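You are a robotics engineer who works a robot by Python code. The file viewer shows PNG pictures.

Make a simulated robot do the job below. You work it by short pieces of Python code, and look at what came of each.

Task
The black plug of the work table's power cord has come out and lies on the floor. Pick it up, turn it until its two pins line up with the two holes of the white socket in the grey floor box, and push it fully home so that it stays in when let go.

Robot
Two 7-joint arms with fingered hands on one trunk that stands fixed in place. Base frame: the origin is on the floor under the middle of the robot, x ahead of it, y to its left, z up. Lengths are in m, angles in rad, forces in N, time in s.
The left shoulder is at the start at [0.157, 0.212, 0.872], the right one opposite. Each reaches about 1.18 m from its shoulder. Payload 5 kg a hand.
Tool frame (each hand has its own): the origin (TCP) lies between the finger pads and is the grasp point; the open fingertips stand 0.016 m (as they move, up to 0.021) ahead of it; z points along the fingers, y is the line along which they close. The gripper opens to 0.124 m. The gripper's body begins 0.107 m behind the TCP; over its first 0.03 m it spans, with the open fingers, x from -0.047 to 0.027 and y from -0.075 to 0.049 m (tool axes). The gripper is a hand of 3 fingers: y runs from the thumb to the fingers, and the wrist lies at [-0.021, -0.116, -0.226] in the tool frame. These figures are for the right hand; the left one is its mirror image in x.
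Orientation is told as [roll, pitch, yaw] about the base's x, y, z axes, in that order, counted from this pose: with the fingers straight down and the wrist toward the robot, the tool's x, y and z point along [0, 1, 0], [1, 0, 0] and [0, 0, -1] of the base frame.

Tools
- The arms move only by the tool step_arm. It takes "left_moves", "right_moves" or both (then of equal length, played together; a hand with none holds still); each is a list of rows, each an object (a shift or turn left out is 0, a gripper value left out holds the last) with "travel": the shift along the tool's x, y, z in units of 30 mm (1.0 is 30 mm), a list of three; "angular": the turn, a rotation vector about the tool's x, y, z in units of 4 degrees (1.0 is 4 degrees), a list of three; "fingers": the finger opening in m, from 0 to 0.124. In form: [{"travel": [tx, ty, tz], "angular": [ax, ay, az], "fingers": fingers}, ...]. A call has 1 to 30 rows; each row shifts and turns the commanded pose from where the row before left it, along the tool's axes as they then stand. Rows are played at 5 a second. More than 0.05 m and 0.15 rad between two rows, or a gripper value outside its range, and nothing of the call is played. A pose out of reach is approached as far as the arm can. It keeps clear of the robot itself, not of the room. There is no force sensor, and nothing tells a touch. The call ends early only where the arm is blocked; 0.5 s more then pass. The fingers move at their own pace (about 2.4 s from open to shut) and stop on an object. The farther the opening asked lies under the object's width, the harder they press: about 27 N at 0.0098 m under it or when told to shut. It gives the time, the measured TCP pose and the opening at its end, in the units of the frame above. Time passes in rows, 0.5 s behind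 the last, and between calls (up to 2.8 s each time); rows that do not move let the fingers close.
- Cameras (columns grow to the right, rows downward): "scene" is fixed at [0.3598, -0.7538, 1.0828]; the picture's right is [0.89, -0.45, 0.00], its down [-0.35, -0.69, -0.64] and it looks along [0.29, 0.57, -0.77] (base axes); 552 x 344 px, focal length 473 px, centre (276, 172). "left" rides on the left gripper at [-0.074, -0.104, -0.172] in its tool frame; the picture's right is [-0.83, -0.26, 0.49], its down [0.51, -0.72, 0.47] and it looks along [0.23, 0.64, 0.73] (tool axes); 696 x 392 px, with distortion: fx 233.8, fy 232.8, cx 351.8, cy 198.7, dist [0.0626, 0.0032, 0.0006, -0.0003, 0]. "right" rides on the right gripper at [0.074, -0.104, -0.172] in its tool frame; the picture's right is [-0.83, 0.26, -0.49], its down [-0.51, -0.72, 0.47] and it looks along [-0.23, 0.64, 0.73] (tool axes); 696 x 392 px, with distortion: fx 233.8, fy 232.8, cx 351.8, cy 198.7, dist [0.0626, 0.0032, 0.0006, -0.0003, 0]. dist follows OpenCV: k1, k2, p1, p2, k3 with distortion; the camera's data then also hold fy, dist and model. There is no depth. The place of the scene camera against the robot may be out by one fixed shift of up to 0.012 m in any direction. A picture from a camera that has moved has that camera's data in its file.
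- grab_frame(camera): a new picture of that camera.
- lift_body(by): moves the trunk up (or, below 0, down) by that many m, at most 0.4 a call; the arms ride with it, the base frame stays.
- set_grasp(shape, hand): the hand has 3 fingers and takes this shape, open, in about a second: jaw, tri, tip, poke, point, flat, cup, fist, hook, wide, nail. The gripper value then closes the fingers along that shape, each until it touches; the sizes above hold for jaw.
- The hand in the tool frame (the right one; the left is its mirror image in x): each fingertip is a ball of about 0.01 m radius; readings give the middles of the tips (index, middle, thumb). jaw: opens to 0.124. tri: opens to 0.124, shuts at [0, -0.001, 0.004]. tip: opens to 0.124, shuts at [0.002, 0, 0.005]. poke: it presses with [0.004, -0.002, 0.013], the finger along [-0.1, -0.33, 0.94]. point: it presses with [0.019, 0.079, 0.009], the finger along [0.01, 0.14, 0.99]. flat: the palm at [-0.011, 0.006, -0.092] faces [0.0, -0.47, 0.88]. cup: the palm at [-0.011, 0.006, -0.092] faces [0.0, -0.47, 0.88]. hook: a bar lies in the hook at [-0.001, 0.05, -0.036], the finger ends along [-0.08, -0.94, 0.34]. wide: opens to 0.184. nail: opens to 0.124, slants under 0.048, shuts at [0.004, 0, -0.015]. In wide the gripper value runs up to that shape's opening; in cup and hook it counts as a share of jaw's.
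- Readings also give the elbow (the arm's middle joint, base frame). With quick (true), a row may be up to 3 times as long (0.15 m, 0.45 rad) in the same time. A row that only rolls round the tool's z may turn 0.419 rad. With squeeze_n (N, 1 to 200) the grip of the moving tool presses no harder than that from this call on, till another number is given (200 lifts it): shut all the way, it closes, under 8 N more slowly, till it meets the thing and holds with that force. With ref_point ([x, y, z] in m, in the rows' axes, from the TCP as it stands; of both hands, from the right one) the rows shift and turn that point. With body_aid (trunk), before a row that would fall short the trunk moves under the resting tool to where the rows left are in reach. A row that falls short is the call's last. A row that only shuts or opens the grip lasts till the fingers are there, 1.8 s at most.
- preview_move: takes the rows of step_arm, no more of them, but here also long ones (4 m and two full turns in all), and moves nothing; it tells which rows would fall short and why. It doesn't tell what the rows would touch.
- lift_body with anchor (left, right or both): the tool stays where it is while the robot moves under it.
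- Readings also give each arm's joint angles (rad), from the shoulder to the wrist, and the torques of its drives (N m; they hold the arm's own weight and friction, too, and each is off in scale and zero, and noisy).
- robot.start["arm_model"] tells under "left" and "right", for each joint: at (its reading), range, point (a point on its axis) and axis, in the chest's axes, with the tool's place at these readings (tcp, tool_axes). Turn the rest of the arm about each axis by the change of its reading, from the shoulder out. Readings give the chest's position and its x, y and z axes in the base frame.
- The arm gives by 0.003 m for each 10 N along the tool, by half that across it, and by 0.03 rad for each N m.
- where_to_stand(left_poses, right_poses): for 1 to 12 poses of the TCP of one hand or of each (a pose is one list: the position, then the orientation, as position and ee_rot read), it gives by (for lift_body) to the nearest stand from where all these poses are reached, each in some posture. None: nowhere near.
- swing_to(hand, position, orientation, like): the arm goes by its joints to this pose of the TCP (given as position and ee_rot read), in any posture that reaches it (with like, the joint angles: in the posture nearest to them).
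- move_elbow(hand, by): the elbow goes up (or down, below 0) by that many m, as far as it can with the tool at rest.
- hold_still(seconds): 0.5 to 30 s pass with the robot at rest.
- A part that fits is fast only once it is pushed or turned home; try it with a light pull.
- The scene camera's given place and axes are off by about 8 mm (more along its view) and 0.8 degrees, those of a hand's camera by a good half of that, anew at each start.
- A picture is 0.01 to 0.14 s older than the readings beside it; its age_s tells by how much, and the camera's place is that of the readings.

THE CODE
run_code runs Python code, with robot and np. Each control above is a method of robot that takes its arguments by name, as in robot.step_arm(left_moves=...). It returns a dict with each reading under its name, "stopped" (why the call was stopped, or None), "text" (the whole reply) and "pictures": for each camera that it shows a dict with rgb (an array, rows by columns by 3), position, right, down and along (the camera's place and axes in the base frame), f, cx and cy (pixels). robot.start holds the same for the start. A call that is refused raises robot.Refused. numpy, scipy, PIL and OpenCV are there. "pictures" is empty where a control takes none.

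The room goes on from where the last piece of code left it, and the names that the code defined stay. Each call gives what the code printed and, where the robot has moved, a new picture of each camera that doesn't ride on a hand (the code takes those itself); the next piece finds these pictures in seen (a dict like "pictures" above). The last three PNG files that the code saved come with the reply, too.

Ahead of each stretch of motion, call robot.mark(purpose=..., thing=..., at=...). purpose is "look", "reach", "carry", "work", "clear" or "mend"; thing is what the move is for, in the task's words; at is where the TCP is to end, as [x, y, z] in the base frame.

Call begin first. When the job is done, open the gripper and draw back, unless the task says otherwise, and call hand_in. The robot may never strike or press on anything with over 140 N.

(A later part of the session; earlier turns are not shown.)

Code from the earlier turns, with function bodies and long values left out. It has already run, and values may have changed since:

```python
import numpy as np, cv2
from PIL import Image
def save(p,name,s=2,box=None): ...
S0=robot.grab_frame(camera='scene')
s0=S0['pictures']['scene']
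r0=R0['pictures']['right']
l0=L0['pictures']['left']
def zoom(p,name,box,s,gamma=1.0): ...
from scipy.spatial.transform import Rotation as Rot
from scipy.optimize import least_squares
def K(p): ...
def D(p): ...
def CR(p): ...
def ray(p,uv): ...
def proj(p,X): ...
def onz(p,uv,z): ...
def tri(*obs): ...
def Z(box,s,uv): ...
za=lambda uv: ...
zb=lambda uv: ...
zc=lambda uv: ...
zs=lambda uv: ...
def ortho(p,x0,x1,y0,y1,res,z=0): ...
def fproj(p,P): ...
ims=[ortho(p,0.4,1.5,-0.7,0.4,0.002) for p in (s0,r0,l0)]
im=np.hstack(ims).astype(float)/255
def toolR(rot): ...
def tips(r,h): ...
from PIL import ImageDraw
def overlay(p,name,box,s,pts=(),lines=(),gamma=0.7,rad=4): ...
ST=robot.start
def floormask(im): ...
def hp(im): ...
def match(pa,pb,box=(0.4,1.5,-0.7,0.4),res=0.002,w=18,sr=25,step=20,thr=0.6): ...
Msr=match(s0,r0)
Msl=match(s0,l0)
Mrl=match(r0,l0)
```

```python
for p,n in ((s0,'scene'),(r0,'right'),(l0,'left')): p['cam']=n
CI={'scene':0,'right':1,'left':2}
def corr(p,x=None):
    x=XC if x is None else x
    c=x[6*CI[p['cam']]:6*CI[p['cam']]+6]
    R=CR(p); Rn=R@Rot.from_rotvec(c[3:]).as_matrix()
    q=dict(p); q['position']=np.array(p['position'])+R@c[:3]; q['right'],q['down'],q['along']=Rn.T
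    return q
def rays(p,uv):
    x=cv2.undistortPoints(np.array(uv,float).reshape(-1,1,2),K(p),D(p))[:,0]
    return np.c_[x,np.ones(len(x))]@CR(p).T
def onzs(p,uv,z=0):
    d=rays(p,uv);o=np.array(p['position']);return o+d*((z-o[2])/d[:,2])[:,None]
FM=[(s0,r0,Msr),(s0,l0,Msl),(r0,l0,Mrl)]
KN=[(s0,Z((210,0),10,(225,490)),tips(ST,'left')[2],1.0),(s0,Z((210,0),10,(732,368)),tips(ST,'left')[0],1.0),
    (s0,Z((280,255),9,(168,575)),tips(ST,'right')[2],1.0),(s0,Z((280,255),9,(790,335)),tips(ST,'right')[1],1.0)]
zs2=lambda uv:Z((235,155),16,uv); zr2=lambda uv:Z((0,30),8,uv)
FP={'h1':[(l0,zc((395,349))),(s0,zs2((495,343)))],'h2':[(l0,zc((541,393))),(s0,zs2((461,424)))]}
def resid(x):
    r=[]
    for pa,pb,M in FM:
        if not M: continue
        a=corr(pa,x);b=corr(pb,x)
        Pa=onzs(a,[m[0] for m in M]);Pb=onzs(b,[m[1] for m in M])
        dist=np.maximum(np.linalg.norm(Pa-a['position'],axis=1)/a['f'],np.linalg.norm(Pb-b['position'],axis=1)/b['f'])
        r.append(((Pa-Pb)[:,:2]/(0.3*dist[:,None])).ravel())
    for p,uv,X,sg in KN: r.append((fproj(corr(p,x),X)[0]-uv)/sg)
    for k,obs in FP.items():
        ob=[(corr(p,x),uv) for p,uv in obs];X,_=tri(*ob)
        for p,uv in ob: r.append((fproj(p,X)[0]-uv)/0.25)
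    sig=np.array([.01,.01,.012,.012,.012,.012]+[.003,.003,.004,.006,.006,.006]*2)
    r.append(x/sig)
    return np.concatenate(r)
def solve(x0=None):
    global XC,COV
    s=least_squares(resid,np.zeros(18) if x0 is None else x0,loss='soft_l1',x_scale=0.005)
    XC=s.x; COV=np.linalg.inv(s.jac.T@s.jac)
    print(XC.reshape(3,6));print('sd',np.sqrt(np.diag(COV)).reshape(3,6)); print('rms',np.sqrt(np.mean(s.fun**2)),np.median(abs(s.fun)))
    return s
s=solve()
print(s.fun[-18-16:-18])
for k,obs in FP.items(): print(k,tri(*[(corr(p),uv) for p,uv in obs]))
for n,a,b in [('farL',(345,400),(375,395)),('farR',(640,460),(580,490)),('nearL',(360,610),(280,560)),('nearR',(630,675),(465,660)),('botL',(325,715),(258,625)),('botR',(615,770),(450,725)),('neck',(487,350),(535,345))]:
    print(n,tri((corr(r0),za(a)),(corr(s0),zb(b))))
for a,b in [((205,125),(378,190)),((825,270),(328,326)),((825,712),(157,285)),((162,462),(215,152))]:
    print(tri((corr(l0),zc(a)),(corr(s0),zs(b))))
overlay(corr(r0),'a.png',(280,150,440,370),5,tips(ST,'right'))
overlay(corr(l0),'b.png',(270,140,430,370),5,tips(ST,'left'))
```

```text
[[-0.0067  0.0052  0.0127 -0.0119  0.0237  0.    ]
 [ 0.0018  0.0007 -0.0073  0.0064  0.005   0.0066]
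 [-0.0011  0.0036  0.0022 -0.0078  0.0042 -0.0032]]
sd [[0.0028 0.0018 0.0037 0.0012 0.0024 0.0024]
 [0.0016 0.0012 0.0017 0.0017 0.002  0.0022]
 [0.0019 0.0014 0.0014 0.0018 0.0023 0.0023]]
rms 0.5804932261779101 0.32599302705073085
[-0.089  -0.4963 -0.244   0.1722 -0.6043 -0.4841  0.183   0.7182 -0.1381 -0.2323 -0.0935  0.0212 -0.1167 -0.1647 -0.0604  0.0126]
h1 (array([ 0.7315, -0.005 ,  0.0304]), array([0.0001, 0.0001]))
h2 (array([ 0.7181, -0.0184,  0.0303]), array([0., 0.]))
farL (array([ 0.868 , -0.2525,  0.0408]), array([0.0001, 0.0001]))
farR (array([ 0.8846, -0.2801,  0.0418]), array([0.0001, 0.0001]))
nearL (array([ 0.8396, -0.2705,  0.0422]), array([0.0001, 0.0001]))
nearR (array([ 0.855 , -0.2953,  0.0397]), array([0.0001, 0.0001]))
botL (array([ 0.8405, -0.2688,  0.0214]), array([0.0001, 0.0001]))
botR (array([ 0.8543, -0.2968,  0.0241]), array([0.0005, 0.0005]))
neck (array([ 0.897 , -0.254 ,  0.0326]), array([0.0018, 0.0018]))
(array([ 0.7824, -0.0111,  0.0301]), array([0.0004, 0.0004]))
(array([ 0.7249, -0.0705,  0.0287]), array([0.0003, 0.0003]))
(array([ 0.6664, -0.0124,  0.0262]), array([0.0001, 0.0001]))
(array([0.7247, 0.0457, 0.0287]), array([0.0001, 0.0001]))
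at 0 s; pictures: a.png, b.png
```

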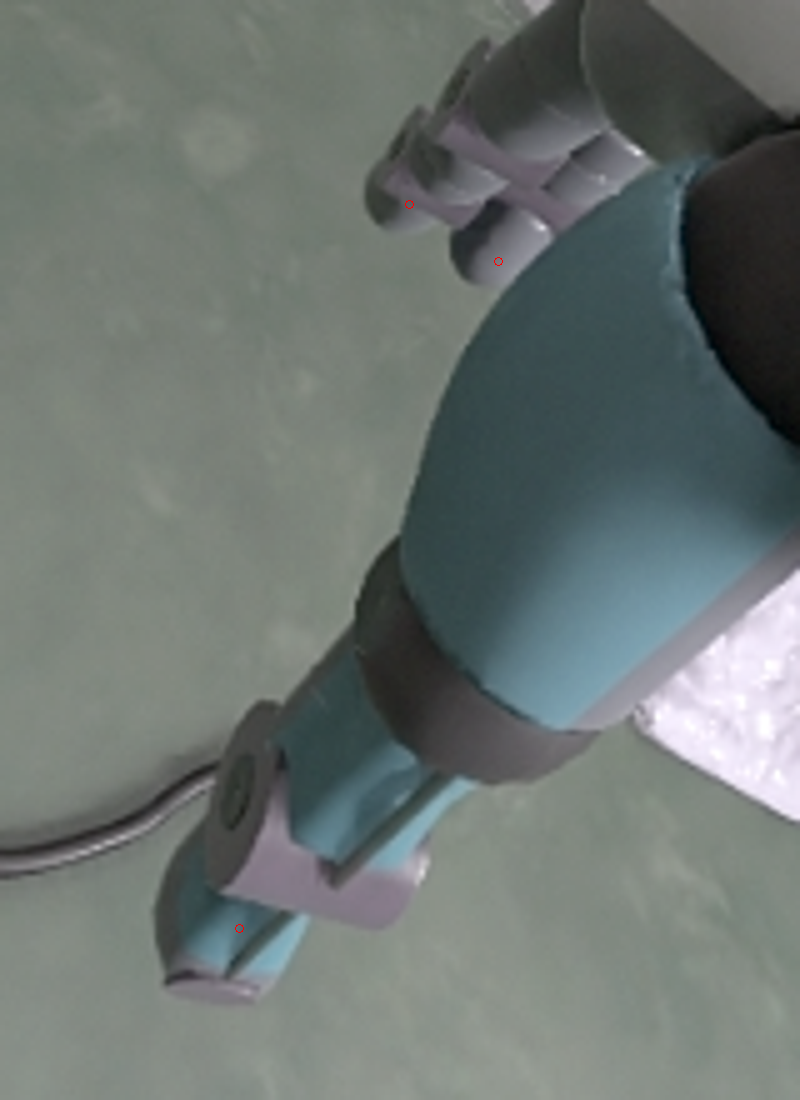

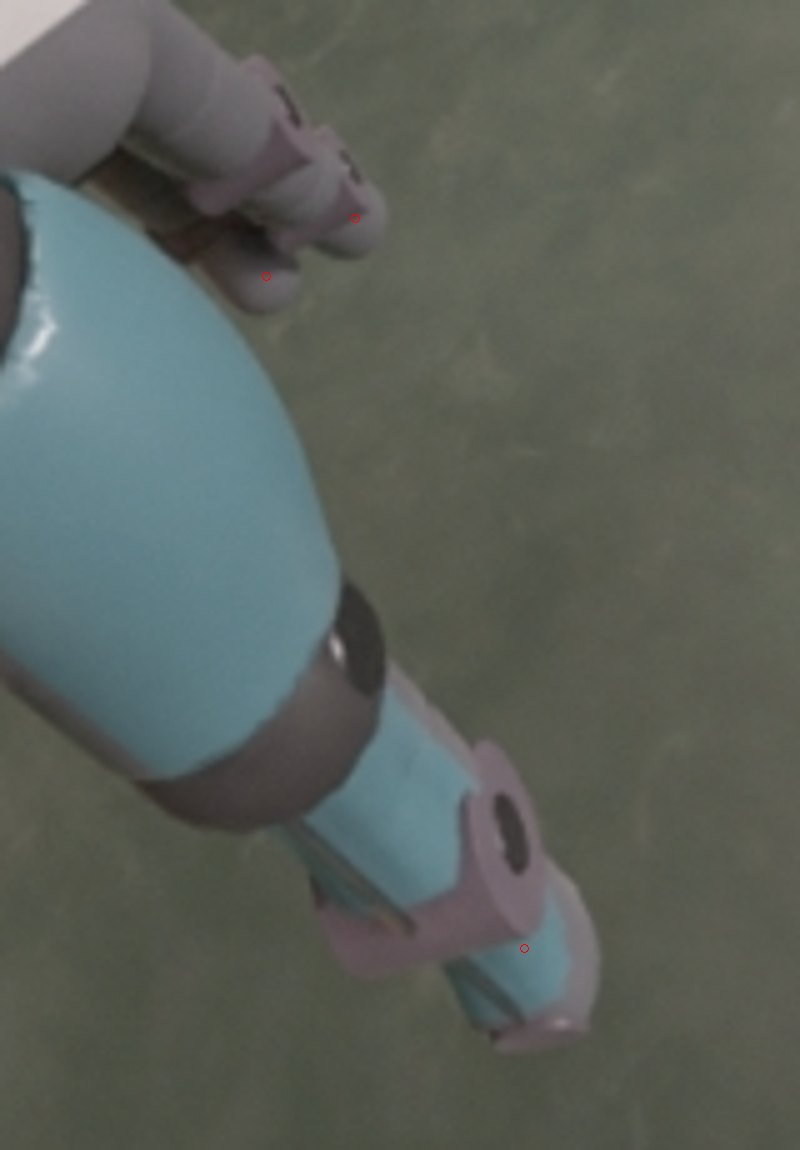

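```python
from scipy.spatial.transform import Slerp
def pose(r,h='right'): return np.array(r[h+'_position'],float),toolR(r[h+'_ee_rot'])
def RY(deg,roll=0,pitch=0): return toolR(np.radians([roll,pitch,deg]))
def rows_from(P,fing=None):
    rows=[]
    for i in range(1,len(P)):
        (p0,Ra),(p1,Rb)=P[i-1],P[i]
        row={'travel':(Ra.T@(p1-p0)/0.03).tolist(),'angular':(Rot.from_matrix(Ra.T@Rb).as_rotvec()/np.radians(4)).tolist()}
        if fing is not None and fing[i-1] is not None: row['fingers']=float(fing[i-1])
        rows.append(row)
    return rows
def ease(n): 
    t=np.linspace(0,1,n+1); return 0.35*t+0.65*(0.5-0.5*np.cos(np.pi*t))
def bez(C,t):
    C=[np.array(c,float) for c in C]
    while len(C)>1: C=[a*(1-t)+b*t for a,b in zip(C[:-1],C[1:])]
    return C[0]
def path(A,B,n,via=(),ts=None):
    sl=Slerp([0,1],Rot.from_matrix([A[1],B[1]]))
    return [(bez([A[0],*via,B[0]],t),sl(min(max(t,0),1)).as_matrix()) for t in (ease(n) if ts is None else ts)]
CMD=pose(ST)
G=(np.array([0.864,-0.273,0.04]),RY(-59))
H=(G[0]+[0,0,0.06],RY(-59))
I1=(np.array([0.725,-0.012,0.10]),RY(45)); I2=(np.array([0.725,-0.012,0.04]),RY(45))
print(robot.preview_move(right_moves=rows_from([CMD,H,G,H,I1,I2]))['text'])
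print(robot.where_to_stand(right_poses=[[0.864,-0.273,0.04,0,0,np.radians(-59)],[0.725,-0.012,0.04,0,0,np.radians(45)],[0.725,-0.012,0.04,0,0,np.radians(-45)]])['text'])
```

```text
every row is in reach
right fingertips at the last pose, as now bent (base frame): [[0.769, 0.045, 0.035], [0.787, 0.028, 0.034], [0.674, -0.062, 0.038]]
by: None
at 0 s; pictures: scene
```

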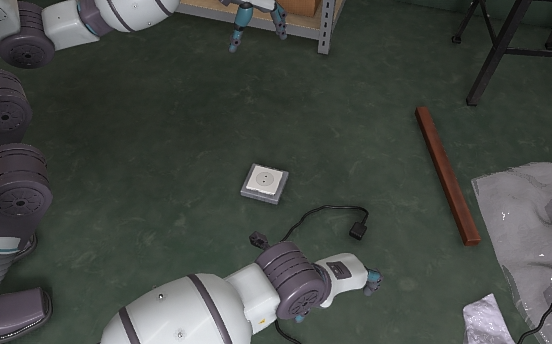

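```python
LOG=[]
def go(P,fing=None,**kw):
    global CMD,LAST
    r=robot.step_arm(right_moves=rows_from(P,fing),**kw)
    CMD=P[-1]; LAST=r; LOG.append((CMD,r))
    p,R=pose(r)
    print('stopped',r['stopped'],'t',r['t'],'pos',p,'err',p-CMD[0],'rot',np.degrees(r['right_ee_rot']),'rerr',np.degrees(Rot.from_matrix(R@CMD[1].T).as_rotvec()),'w',r['right_width'])
    print(' tips',r['right_fingertips'],'q',r['right_joint angles'],'tau',r['right_joint torques'],'chest',r['chest position'])
    return r
def grab(c):
    p=robot.grab_frame(camera=c)['pictures'][c]; p['cam']=c; return p
H=(np.array([0.864,-0.273,0.09]),RY(-59))
robot.mark(purpose='reach',thing='black plug',at=H[0].tolist())
n=16
r=go(path(CMD,H,n,via=[[0.80,-0.33,0.17]]),list(np.linspace(0.12,0.084,n)))
print(r['text'])
r1=grab('right'); s1=grab('scene'); l1=grab('left'); RD1=r
save(r1,'a.png',2)
c=fproj(corr(r1),[0.862,-0.2746,0.03])[0].astype(int); print(c)
zoom(r1,'b.png',(c[0]-45,c[1]-45,c[0]+45,c[1]+45),11,0.55)
```

```text
stopped None t 3.8 pos [ 0.8656 -0.2703  0.09  ] err [0.0016 0.0027 0.    ] rot [  0.       0.     -58.7282] rerr [-0.     -0.      0.2718] w 0.0831
 tips [[0.0082, 0.0506, 0.0052], [-0.0152, 0.0517, 0.0052], [0.0002, -0.0518, 0.0037]] q [1.203, 0.131, -0.328, 1.007, -0.41, -1.194, 1.433] tau [31.37, 2.97, 2.44, 15.01, -1.36, 0.19, 0.16] chest [0.1433, -0.0007, 0.887]
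t: 3.8
left_position: [0.8094, 0.1992, 0.3273]
left_ee_rot: [0.0, 0.001, 0.002]
left_width: 0.1236
left_shape: jaw
left_fingertips: [[-0.0087, 0.0713, 0.0047], [0.0156, 0.0712, 0.0051], [0.001, -0.0714, 0.0018]]
left_joint angles: [1.007, 0.257, -0.208, 1.817, 0.138, -1.321, 0.267]
left_joint torques: [22.5, 4.84, 7.45, 16.38, -0.2, 1.26, -0.19]
left_elbow: [0.2801, 0.3237, 0.422]
right_position: [0.8656, -0.2703, 0.09]
right_ee_rot: [0.0, 0.0, -1.025]
right_width: 0.0831
right_shape: jaw
right_fingertips: [[0.0082, 0.0506, 0.0052], [-0.0152, 0.0517, 0.0052], [0.0002, -0.0518, 0.0037]]
right_joint angles: [1.203, 0.131, -0.328, 1.007, -0.41, -1.194, 1.433]
right_joint torques: [31.37, 2.97, 2.44, 15.01, -1.36, 0.19, 0.16]
right_elbow: [0.37, -0.2632, 0.4452]
right joints allow a turn about the tool's z of: [0.873, -2.443]
trunk travel left (down, up): [-0.075, 0.488]
chest position: [0.1433, -0.0007, 0.887]
chest axes: [[0.6891, 0.0001, -0.7247], [-0.0001, 1.0, 0.0], [0.7247, 0.0, 0.6891]]
[330 266]
at 4 s; pictures: scene, a.png, b.png
```

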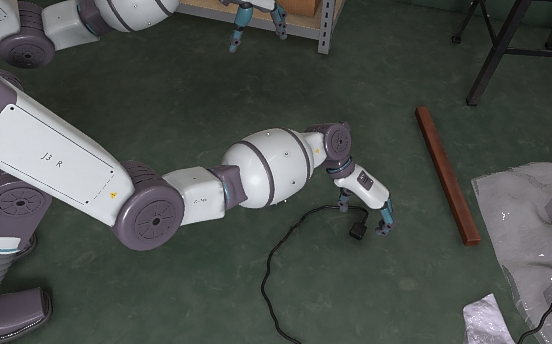

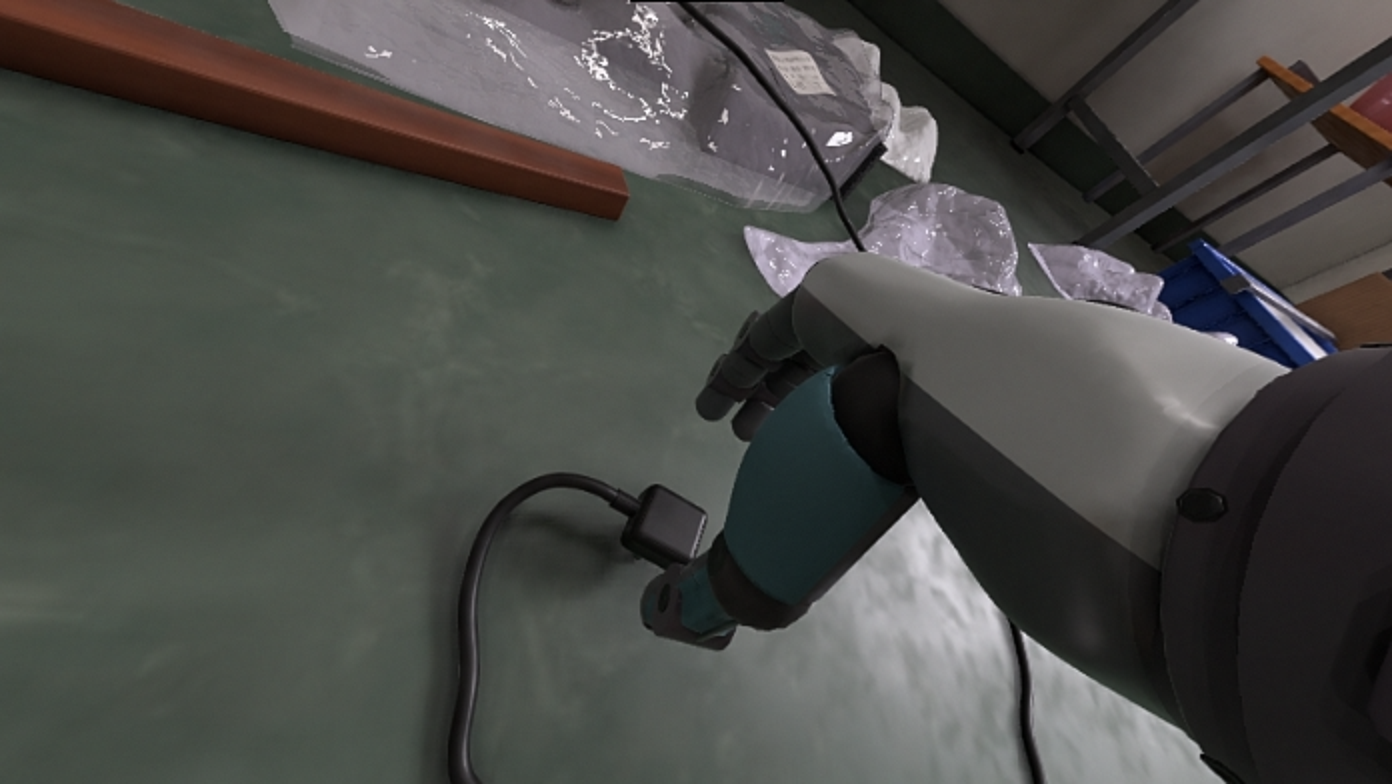

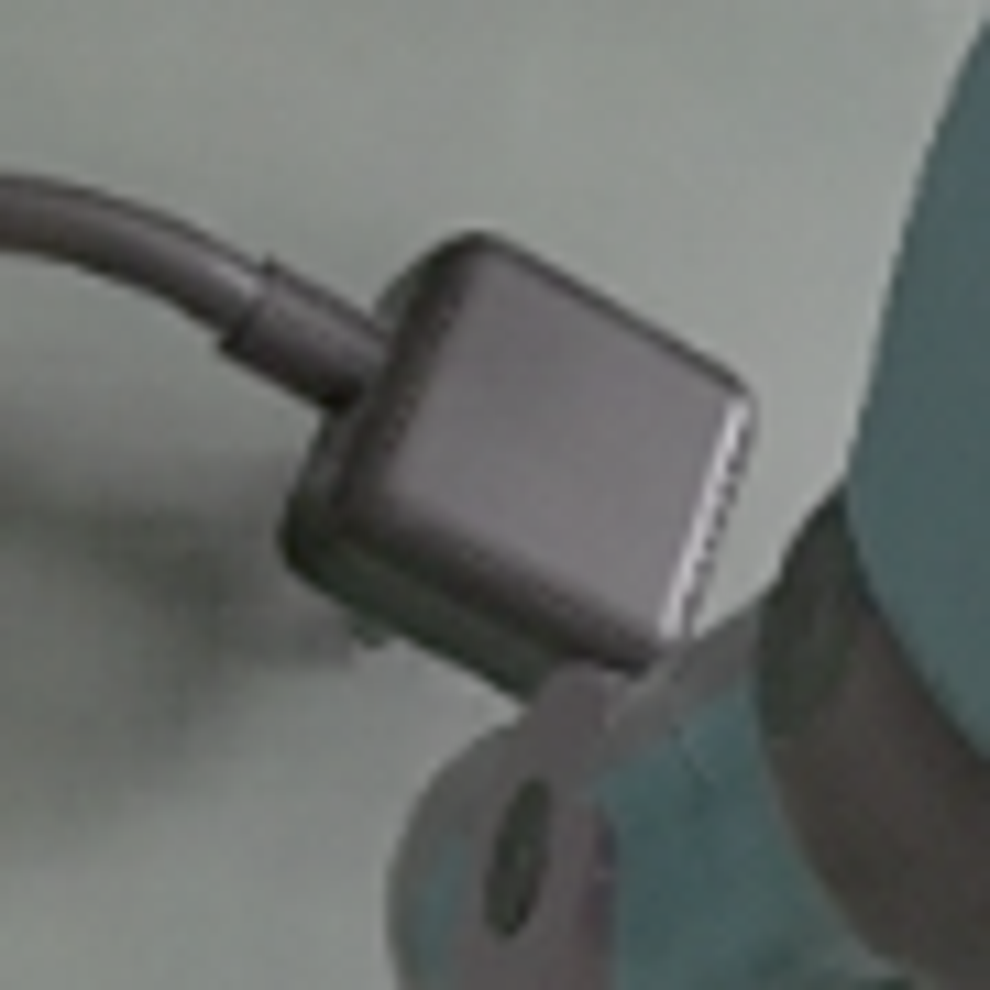

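```python
def avg(c,n=6):
    ps=[grab(c) for _ in range(n)]
    p=dict(ps[-1]); p['rgb']=np.mean([np.asarray(q['rgb'],float) for q in ps],0)
    p['pos_all']=np.array([q['position'] for q in ps]); return p
r1b=avg('right'); print(r1['position'],r1b['pos_all'])
s1b=avg('scene')
print(np.std(np.asarray(grab('right')['rgb'],float)-r1b['rgb']))
pc,Rc=pose(ST); CAMT=Rc.T@(r0['position']-pc); CAMR=Rc.T@CR(r0); print(CAMT,CAMR)
pc,Rc=pose(RD1); print(Rc.T@(r1['position']-pc), Rc.T@CR(r1))
M1=match(corr(s1b),corr(r1b),box=(0.6,1.3,-0.75,0.0),res=0.0015,w=20,sr=8,step=20)
M2=match(corr(r0),corr(r1b),box=(0.6,1.3,-0.75,0.0),res=0.0015,w=20,sr=8,step=20)
M3=match(corr(s1b),corr(r0),box=(0.35,1.3,-0.75,0.1),res=0.0015,w=22,sr=8,step=24)
for M in (M1,M2,M3):
    print(len(M),np.mean([m[4]-m[3] for m in M],0),np.std([m[4]-m[3] for m in M],0))
FM=[(s0,l0,Msl),(r0,l0,Mrl),(s1b,r1b,M1),(r0,r1b,M2),(s1b,r0,M3)]
s=solve(XC)
for k,obs in FP.items(): print(k,tri(*[(corr(p),uv) for p,uv in obs]))
zoom(r1b,'b.png',(c[0]-45,c[1]-45,c[0]+45,c[1]+45),11,0.55)
overlay(corr(s1b),'c.png',(325,185,405,250),13,tips(RD1,'right'))
```

```text
[ 0.8751 -0.1448  0.2614] [[ 0.8751 -0.1448  0.2614]
 [ 0.8751 -0.1448  0.2614]
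 [ 0.8751 -0.1448  0.2614]
 [ 0.8751 -0.1448  0.2614]
 [ 0.8751 -0.1448  0.2614]
 [ 0.8751 -0.1448  0.2614]]
1.7058325841524435
[ 0.0749 -0.103  -0.1713] [[-0.8298 -0.5078 -0.2314]
 [ 0.2627 -0.7213  0.6409]
 [-0.4924  0.4711  0.7319]]
[ 0.0733 -0.1023 -0.1714] [[-0.831  -0.506  -0.231 ]
 [ 0.2614 -0.7218  0.6408]
 [-0.491   0.4722  0.7321]]
29 [ 0.0013 -0.0036  0.    ] [0.0003 0.0003 0.    ]
43 [ 0.0012 -0.0034  0.    ] [0.0004 0.0004 0.    ]
78 [-0.0001 -0.0002  0.    ] [0.0002 0.0002 0.    ]
[[-0.0079  0.0065  0.0114 -0.0122  0.0253  0.0033]
 [ 0.0023  0.0025 -0.0075  0.0047  0.0067  0.0095]
 [ 0.0003  0.0023  0.0022 -0.0061  0.0068 -0.0004]]
sd [[0.002  0.0016 0.0022 0.001  0.0021 0.002 ]
 [0.0009 0.0009 0.0009 0.0014 0.0015 0.0019]
 [0.0016 0.0013 0.0016 0.0016 0.0018 0.002 ]]
rms 0.4709839940953543 0.22531423637426085
h1 (array([ 0.7313, -0.0072,  0.0304]), array([0.0001, 0.0001]))
h2 (array([ 0.7178, -0.0206,  0.0303]), array([0.0001, 0.0001]))
at 4 s; pictures: b.png, c.png
```

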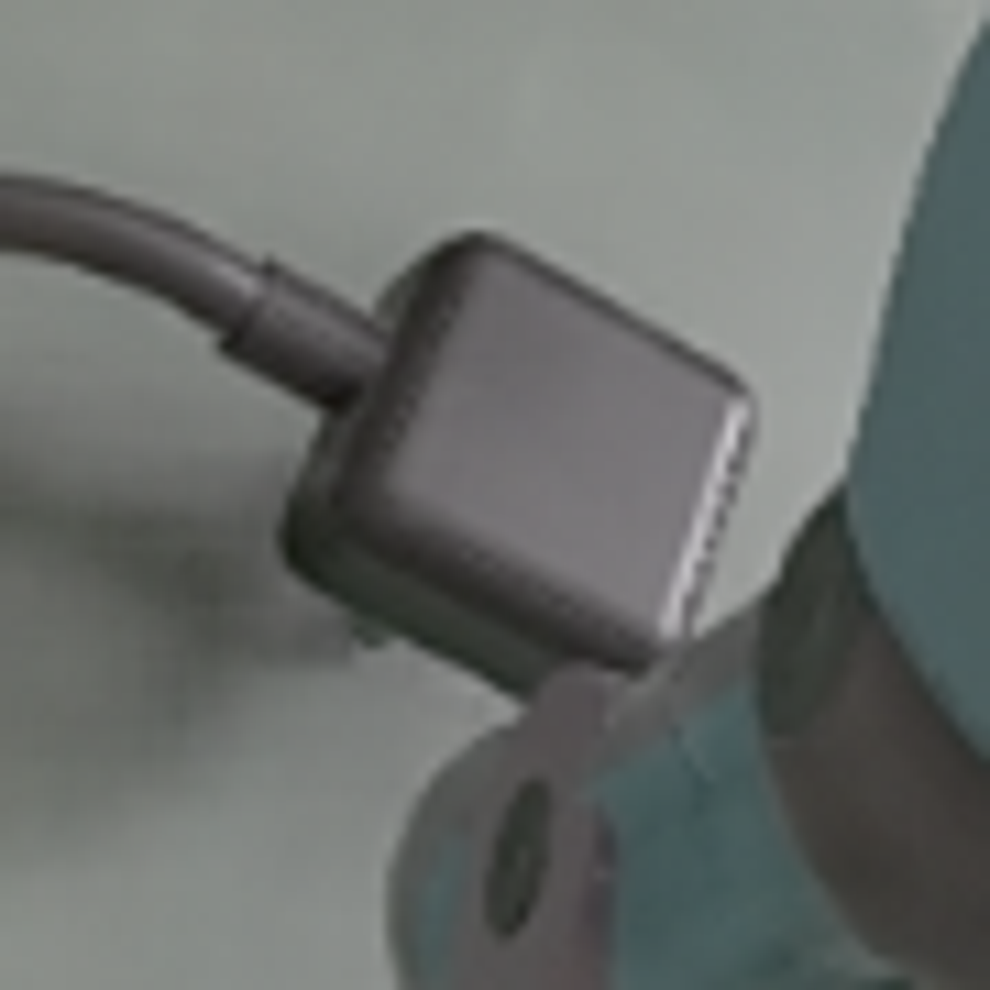

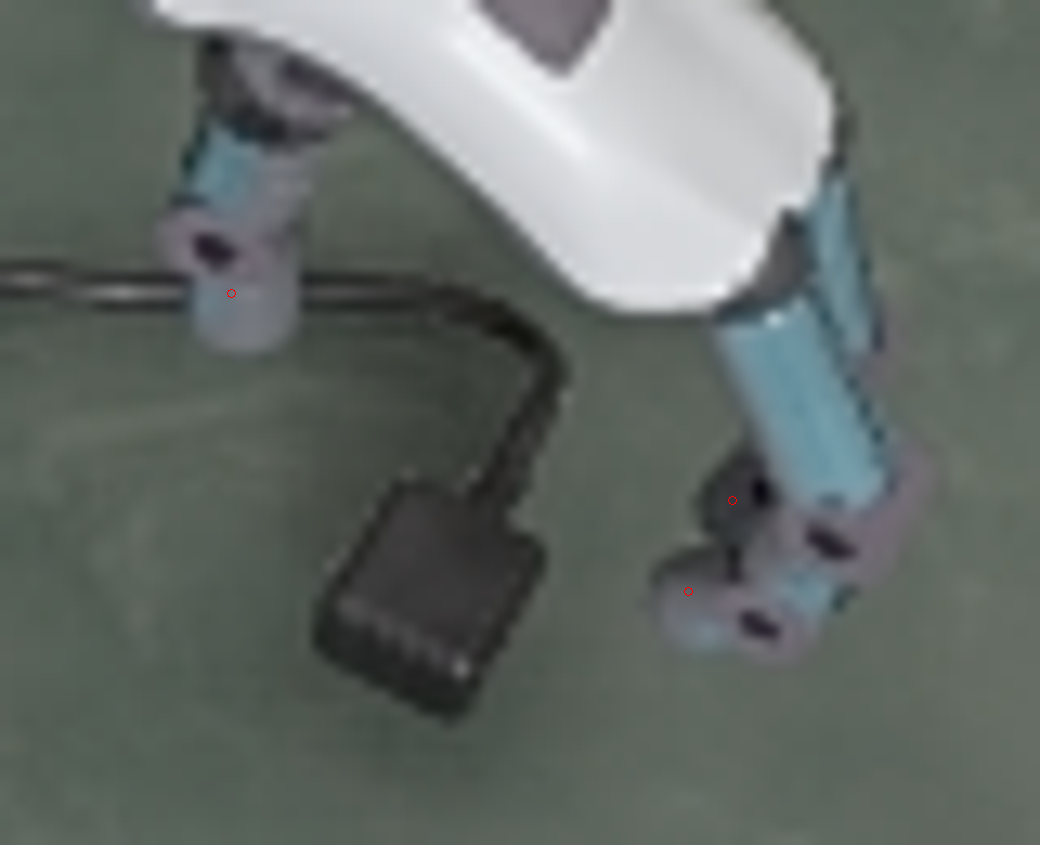

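```python
from scipy.ndimage import map_coordinates
def plugR(a): return Rot.from_euler('ZYX',[a[0],a[1],a[2]]).as_matrix()
# plug frame: x toward cord, y width, z up; origin body centre. par: xyz, yaw,pitch,roll, L,W,T,r
def sil(p,c,R,dims,N=120):
    L,W,T,rr=dims; h=np.array([L,W,T])/2-rr
    C=c+(np.array([[i,j,k] for i in(-1,1) for j in(-1,1) for k in(-1,1)])*h)@R.T
    o=np.array(p['position']); d=c-o; d/=np.linalg.norm(d)
    e1=np.cross(d,[0,0,1.]);e1/=np.linalg.norm(e1);e2=np.cross(d,e1)
    th=np.linspace(0,2*np.pi,48,endpoint=False)
    pts=[]
    for q in C:
        dd=(q-o)/np.linalg.norm(q-o); a=np.cross(dd,e2);a/=np.linalg.norm(a);b=np.cross(dd,a)
        pts.append(q+rr*(np.outer(np.cos(th),a)+np.outer(np.sin(th),b)))
    uv=fproj(p,np.vstack(pts))
    from scipy.spatial import ConvexHull
    hl=ConvexHull(uv); return uv[hl.vertices],hl.equations
def sdist(eq,uv): return (uv@eq[:,:2].T+eq[:,2]).max(1)
def edges(p,poly,excl,sr=2.0,step=1.0,sign=1,minc=6):
    g=np.asarray(p['rgb'],float)[...,1]
    P=np.vstack([poly,poly[:1]]);sL=np.r_[0,np.cumsum(np.linalg.norm(np.diff(P,axis=0),axis=1))]
    ss=np.arange(0,sL[-1],step); f=lambda s:np.c_[np.interp(s%sL[-1],sL,P[:,0]),np.interp(s%sL[-1],sL,P[:,1])]
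    Q=f(ss);Tn=f(ss+0.3)-f(ss-0.3);Nn=np.c_[Tn[:,1],-Tn[:,0]];Nn/=np.linalg.norm(Nn,axis=1)[:,None]
    if np.mean(np.sum(Nn*(Q-Q.mean(0)),1))<0:Nn=-Nn
    t=np.arange(-sr,sr+0.01,0.1);out=[]
    for q,nn in zip(Q,Nn):
        if excl(q): continue
        pr=lambda t:map_coordinates(g,[q[1]+t*nn[1],q[0]+t*nn[0]],order=1)
        gr=sign*(pr(t+0.6)-pr(t-0.6));k=gr.argmax()
        if gr[k]<minc or k in(0,len(t)-1): continue
        w=np.clip(gr-0.5*gr[k],0,None)*(abs(t-t[k])<1.2)
        out.append(q+nn*(w@t)/w.sum())
    return np.array(out)
c1=c.copy(); z1=lambda uv:np.array(Z((c1[0]-45,c1[1]-45),11,uv))
near=lambda q,u,r:np.linalg.norm(q-np.array(u))<r
views=[(r1b,lambda q:near(q,z1((355,365)),6) or near(q,z1((600,700)),11) or near(q,z1((370,625)),3.5)),
       (r0,lambda q:near(q,za((487,420)),4)),(s1b,lambda q:near(q,zb((500,430)),3.5))]
par=np.array([0.862,-0.277,0.031,np.radians(31),0,0,0.04,0.034,0.022,0.003])
def fitplug(par,views,free,it=4,offs=True):
    par=par.copy()
    for i in range(it):
        E=[edges(p,sil(corr(p),par[:3],plugR(par[3:6]),par[6:])[0],ex,sr=3.0 if i==0 else 1.5) for p,ex in views]
        def f(x):
            q=par.copy();q[free]=x[:len(free)];o=x[len(free):].reshape(-1,2);r=[]
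            for (p,ex),e,oo in zip(views,E,o):
                r.append(sdist(sil(corr(p),q[:3],plugR(q[3:6]),q[6:])[1],e+oo)/0.2)
            r.append(o.ravel()/0.2)
            return np.concatenate(r)
        s=least_squares(f,np.r_[par[free],np.zeros(2*len(views))],loss='soft_l1',x_scale=np.r_[np.array([.001]*3+[.02]*3+[.001]*4)[free],np.ones(2*len(views))])
        par[free]=s.x[:len(free)]
    print(par[:3],np.degrees(par[3:6]),par[6:],'offs',s.x[len(free):],'rms px',0.2*np.sqrt(np.mean(s.fun**2)))
    return par,E
par,E=fitplug(par,views,list(range(10)))
def pins(par,off=0):
    R=plugR(par[3:6]);T=par[8]
    return [par[:3]+np.array([[off,sy*0.0095,-T/2],[off,sy*0.0095,-T/2-0.019]])@R.T for sy in(-1,1)]
def showplug(p,par,name,e=None,half=35,s=13,extra=(),pts=()):
    q=corr(p);cc=fproj(q,par[:3])[0].astype(int);box=(cc[0]-half,cc[1]-half,cc[0]+half,cc[1]+half)
    im=overlay(q,None,box,s,lines=list(pins(par))+list(extra),pts=pts,gamma=0.55);d=ImageDraw.Draw(im)
    poly=sil(q,par[:3],plugR(par[3:6]),par[6:])[0];T=lambda u:(u+0.5-np.array(box[:2]))*s
    d.line([tuple(T(u)) for u in list(poly)+[poly[0]]],fill=(0,255,255))
    if e is not None:
        for u in e: x,y=T(u);d.ellipse([x-1,y-1,x+1,y+1],fill=(255,0,0))
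    im.save(name)
for (p,_),e,n in zip(views,E,'abc'): showplug(p,par,n+'.png',e,half=35 if n=='a' else 20,s=13 if n=='a' else 20)
print(pins(par))
```

```text
[ 0.8623 -0.2767  0.0294] [29.9961 -1.316  -1.0586] [0.0349 0.0336 0.0249 0.0038] offs [ 0.0132  0.0638 -0.0068  0.0264  0.4341  0.0658] rms px 0.24043410631208723
[array([[ 0.8674, -0.285 ,  0.0171],
       [ 0.868 , -0.2851, -0.0019]]), array([[ 0.8579, -0.2685,  0.0168],
       [ 0.8585, -0.2686, -0.0022]])]
at 4 s; pictures: a.png, b.png, c.png
```

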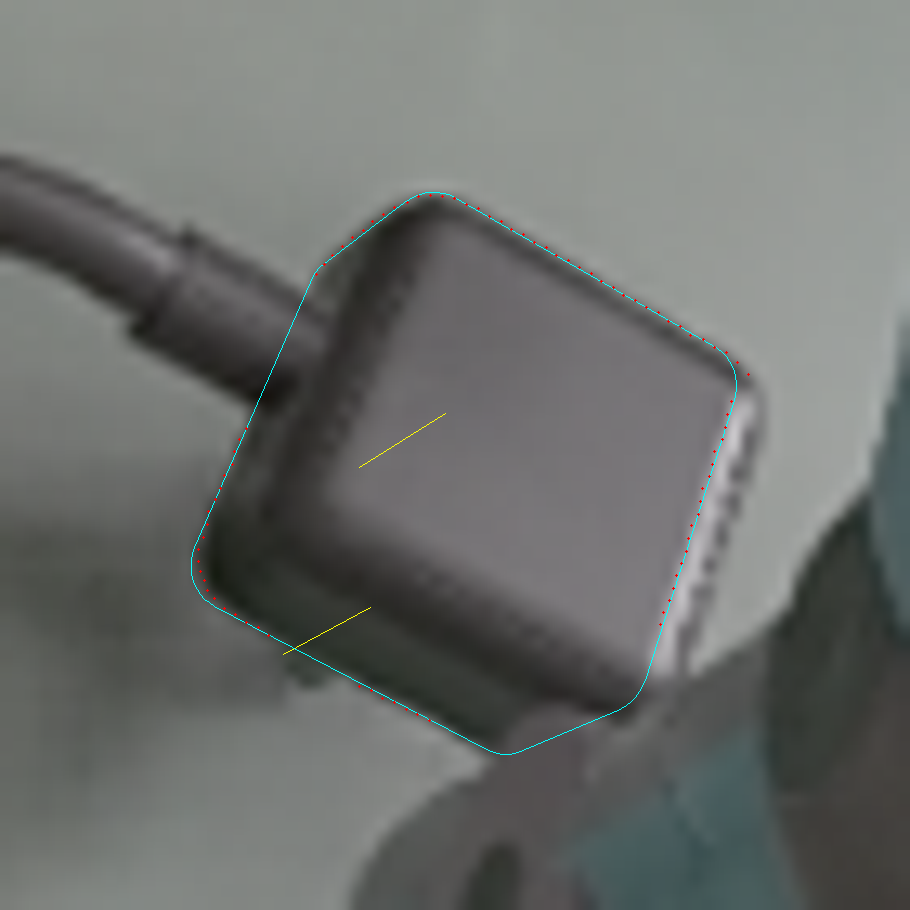

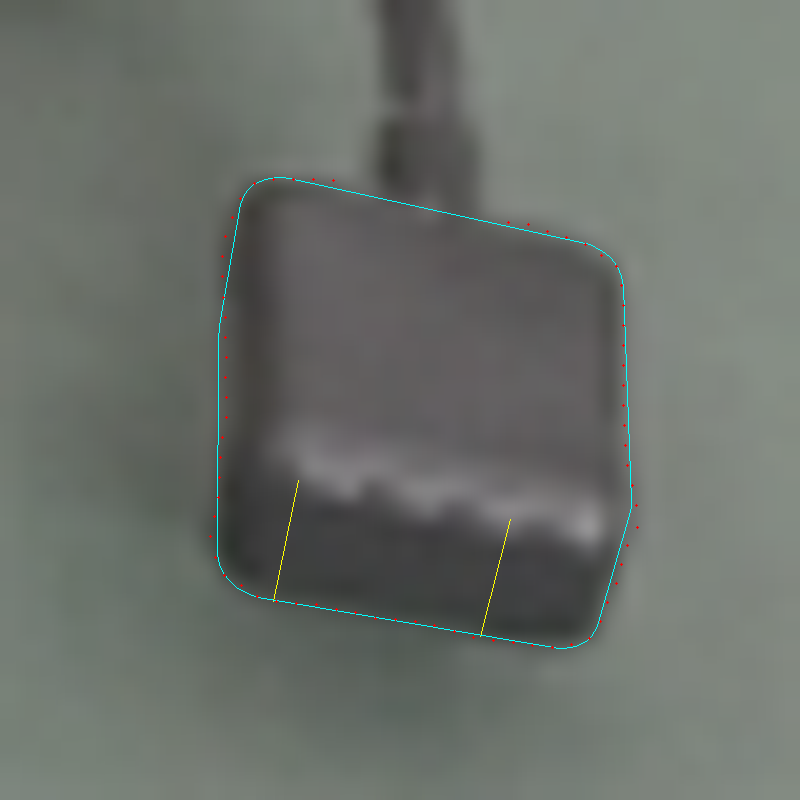

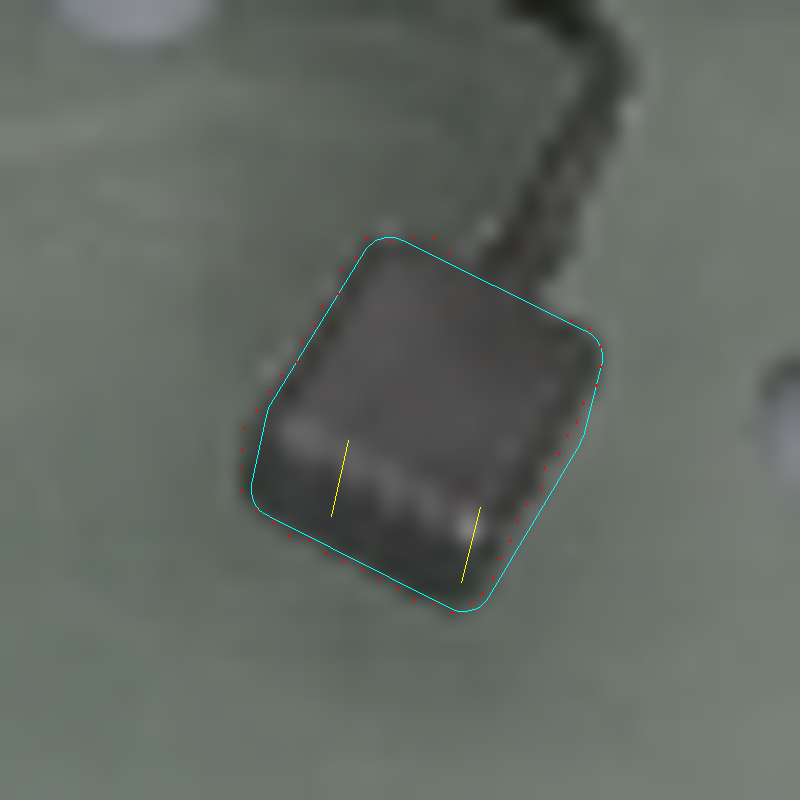

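```python
cc=fproj(corr(r1b),par[:3])[0].astype(int); zq=lambda uv:np.array(Z((cc[0]-35,cc[1]-35),13,uv))
man=np.array([zq((765+(694-765)*t,420+(665-420)*t)) for t in np.linspace(0,1,15)])
def segd(q,a,b):
    t=np.clip((q-a)@(b-a)/((b-a)@(b-a)),0,1);return np.linalg.norm(q-a-t*(b-a))
views[0]=(r1b,lambda q:near(q,z1((355,365)),6) or near(q,z1((600,700)),11) or near(q,z1((370,625)),3.5) or segd(q,man[0],man[-1])<3.5)
_edges=edges
def edges(p,poly,excl,**k):
    e=_edges(p,poly,excl,**k)
    return np.vstack([e,p['man']]) if 'man' in p else e
r1b['man']=man
par,E=fitplug(par,views,list(range(10)))
for (p,_),e,n in zip(views[:2],E,'abc'): showplug(p,par,n+'.png',e,half=35 if n=='a' else 20,s=13 if n=='a' else 20)
print(pins(par))
R=plugR(par[3:6])
for z in (0,0.002): print(R.T@(onz(corr(r1b),z1((370,628)),z)-par[:3]))
a=np.asarray(r1b['rgb'],float); u=z1((370,628)).astype(int)
crop=a[u[1]-12:u[1]+12,u[0]-12:u[0]+12]; crop=np.clip((crop-10)*3,0,255)
Image.fromarray(crop.astype('uint8')).resize((840,840),Image.BICUBIC).save('c.png')
```

```text
[ 0.8609 -0.2759  0.0328] [29.4386  0.2225 -0.6507] [0.0391 0.0345 0.024  0.0057] offs [ 0.0213 -0.016  -0.5125 -0.8544 -0.0769 -0.4924] rms px 0.2166638035914058
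[array([[ 0.8656, -0.2843,  0.0209],
       [ 0.8657, -0.2845,  0.0019]]), array([[ 0.8563, -0.2677,  0.0207],
       [ 0.8563, -0.2679,  0.0017]])]
[-0.0003  0.0085 -0.0327]
[ 0.0003  0.0093 -0.0307]
at 4 s; pictures: a.png, b.png, c.png
```

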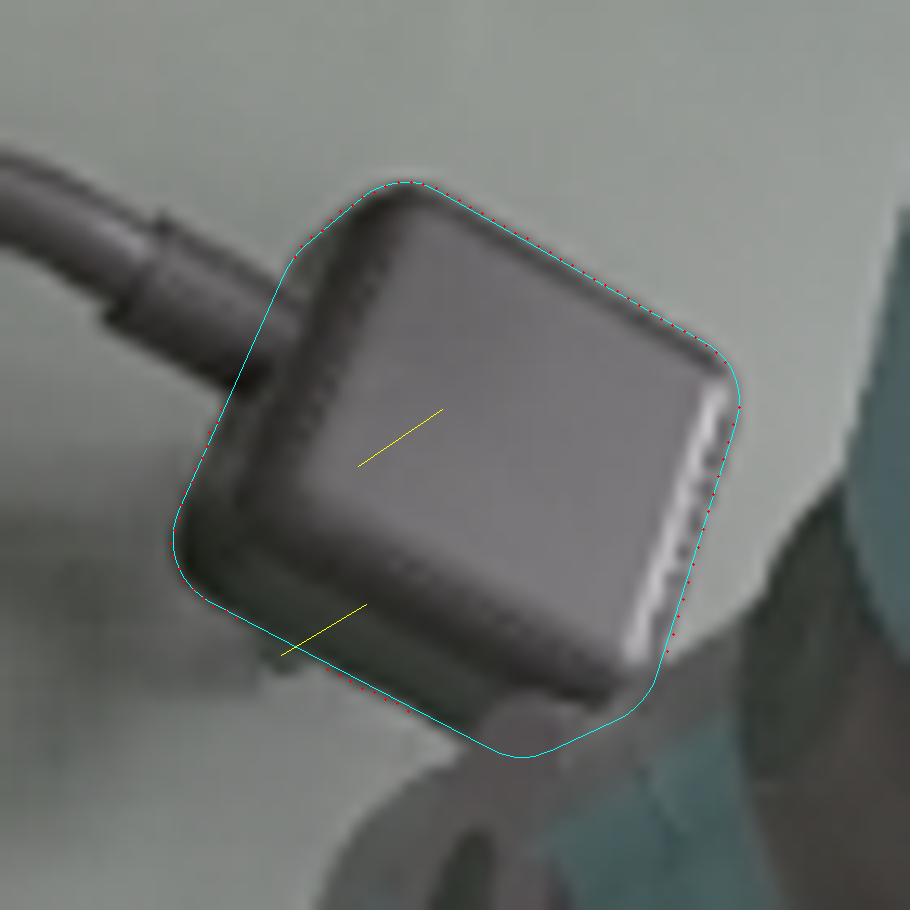

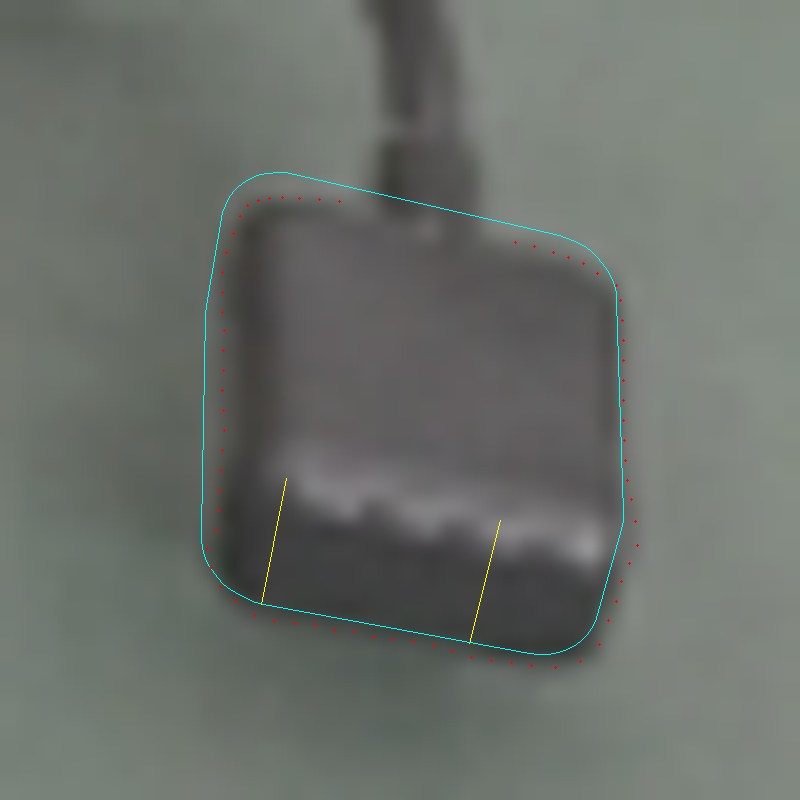

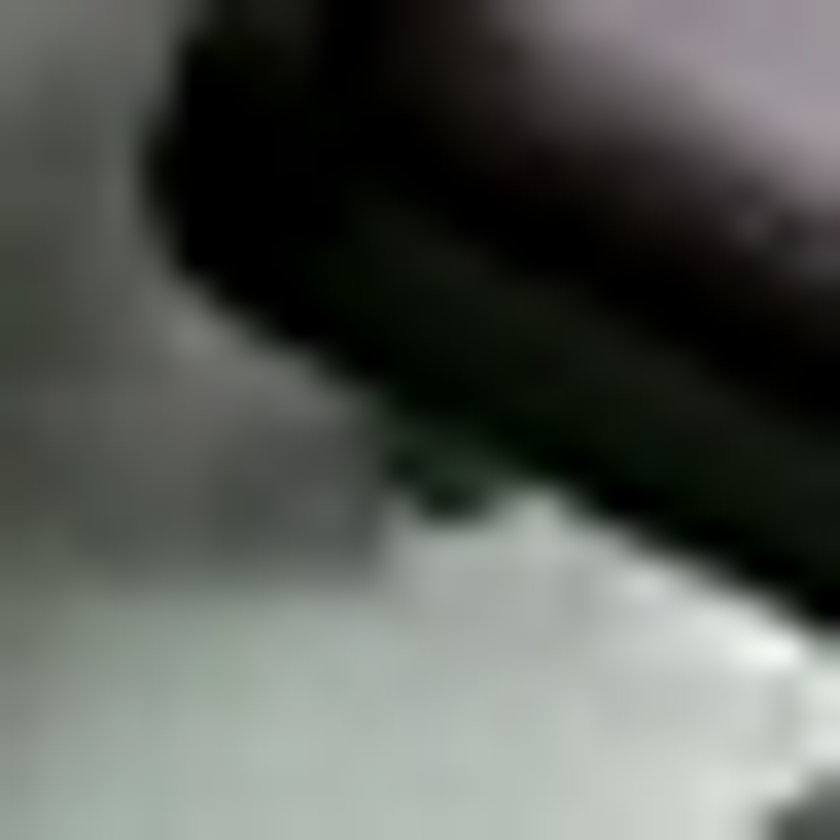

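```python
CAMT=np.array([0.074,-0.104,-0.172])
CAMR=(pose(ST)[1].T@CR(r0)+pose(RD1)[1].T@CR(r1))/2; u_,_,v_=np.linalg.svd(CAMR); CAMR=u_@v_
def toolfromcam(p):
    R=CR(p)@CAMR.T; return np.array(p['position'])-R@CAMT,R
def eul(R): return Rot.from_matrix(R@toolR([0,0,0]).T).as_euler('xyz',degrees=True)
for p in (r0,r1b):
    a,b=toolfromcam(p);print(a,eul(b))
tp,tR=toolfromcam(r1b)
tt=tp+np.array(RD1['right_fingertips'])@tR.T
def circ(p,X,rad):
    d=X-p['position'];d/=np.linalg.norm(d);a=np.cross(d,[0,0,1]);a/=np.linalg.norm(a);b=np.cross(d,a)
    th=np.linspace(0,2*np.pi,40);return X+rad*(np.outer(np.cos(th),a)+np.outer(np.sin(th),b))
q=corr(r1b);overlay(q,'a.png',(300,170,410,335),6,tt,[circ(q,X,0.0095) for X in tt],gamma=0.45)
q=corr(s1b);overlay(q,'b.png',(325,185,405,250),13,tt,[circ(q,X,0.0095) for X in tt])
print(tR.T@(par[:3]-tp))
```

```text
[ 0.6349 -0.4711  0.231 ] [-0.0517 -0.0486  0.0397]
[ 0.8659 -0.272   0.0893] [  0.0517  -0.0086 -58.7679]
[-0.0063  0.0007  0.0566]
at 4 s; pictures: a.png, b.png
```

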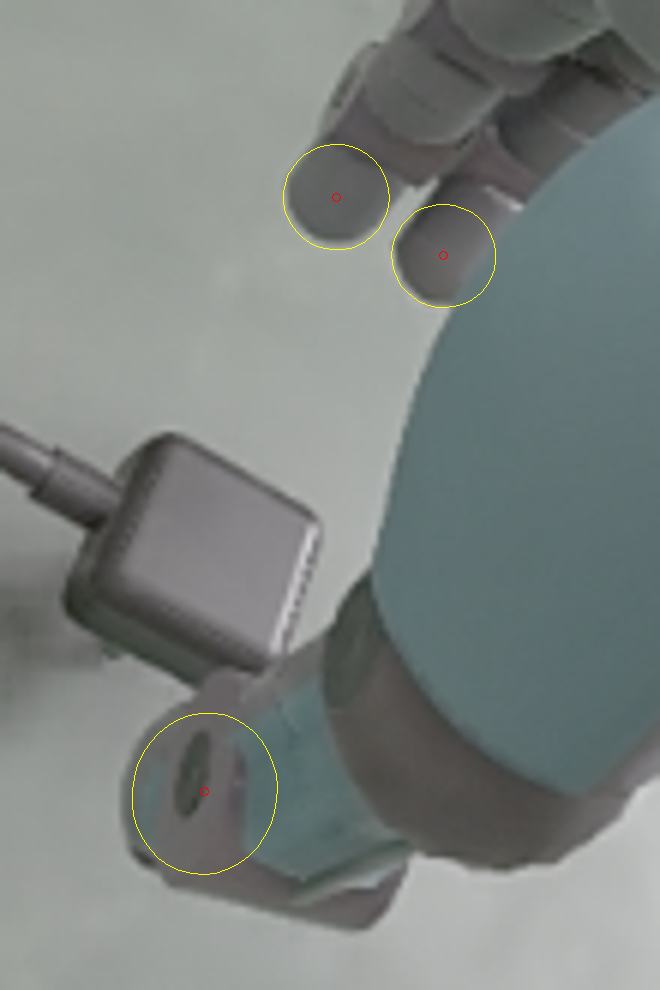

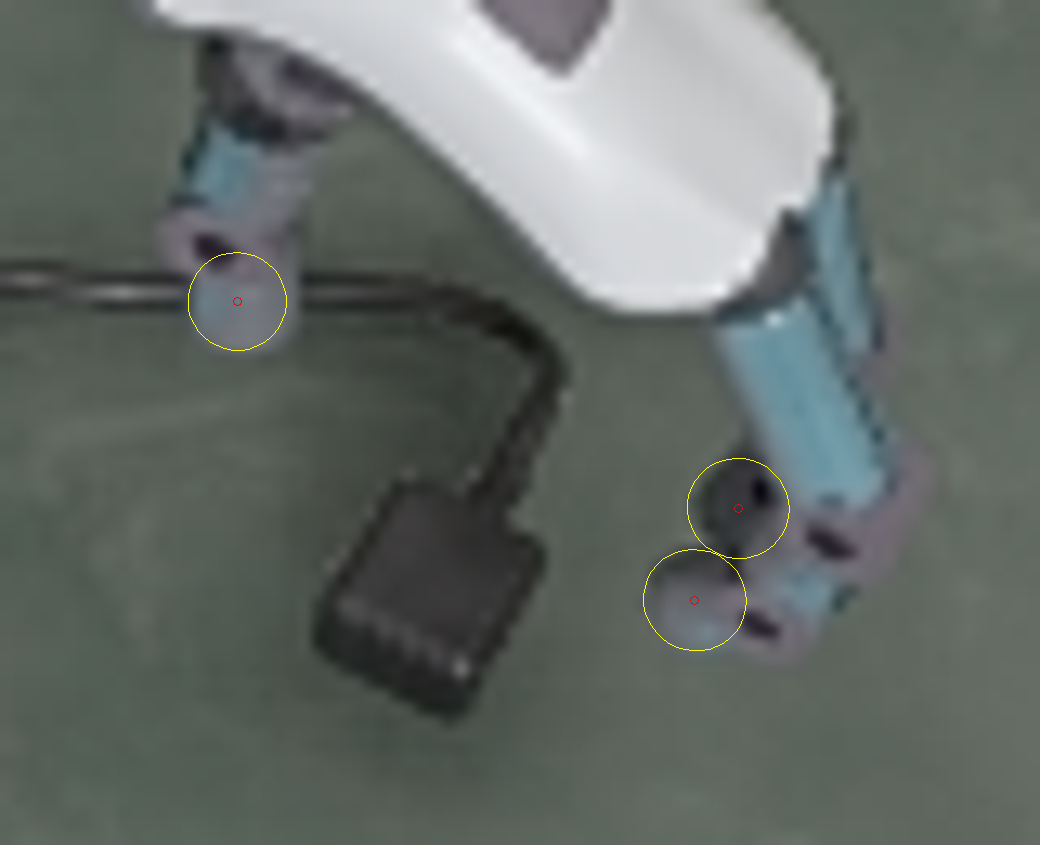

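```python
G=(CMD[0]+CMD[1]@np.array([-0.0028,0.0007,0.0505]),RY(-60.5))
robot.mark(purpose='reach',thing='black plug',at=G[0].tolist())
n=6
r=go(path(CMD,G,n),list(np.linspace(0.080,0.060,n))); RD2=r
r2=avg('right',4); s2=avg('scene',3)
a,b=toolfromcam(r2);print(a,eul(b),b.T@(par[:3]-a))
showplug(r2,par,'a.png',half=45,s=11); showplug(s2,par,'b.png',half=30,s=15)
```

```text
stopped None t 5.4 pos [ 0.8615 -0.2733  0.0396] err [-0.0005  0.0017  0.0001] rot [ -0.0573   0.2292 -60.3898] rerr [0.1711 0.1629 0.1104] w 0.056
 tips [[0.0085, 0.0363, 0.0041], [-0.0147, 0.0401, 0.0041], [0.0014, -0.0335, 0.0037]] q [1.251, 0.096, -0.33, 0.801, -0.457, -1.08, 1.529] tau [32.23, 2.03, 2.87, 14.16, -1.16, -0.13, 0.16] chest [0.1434, -0.0007, 0.887]
[ 0.8627 -0.2739  0.0394] [ -0.1568   0.222  -60.3624] [-0.0024  0.0008  0.0066]
at 5 s; pictures: scene, a.png, b.png
```

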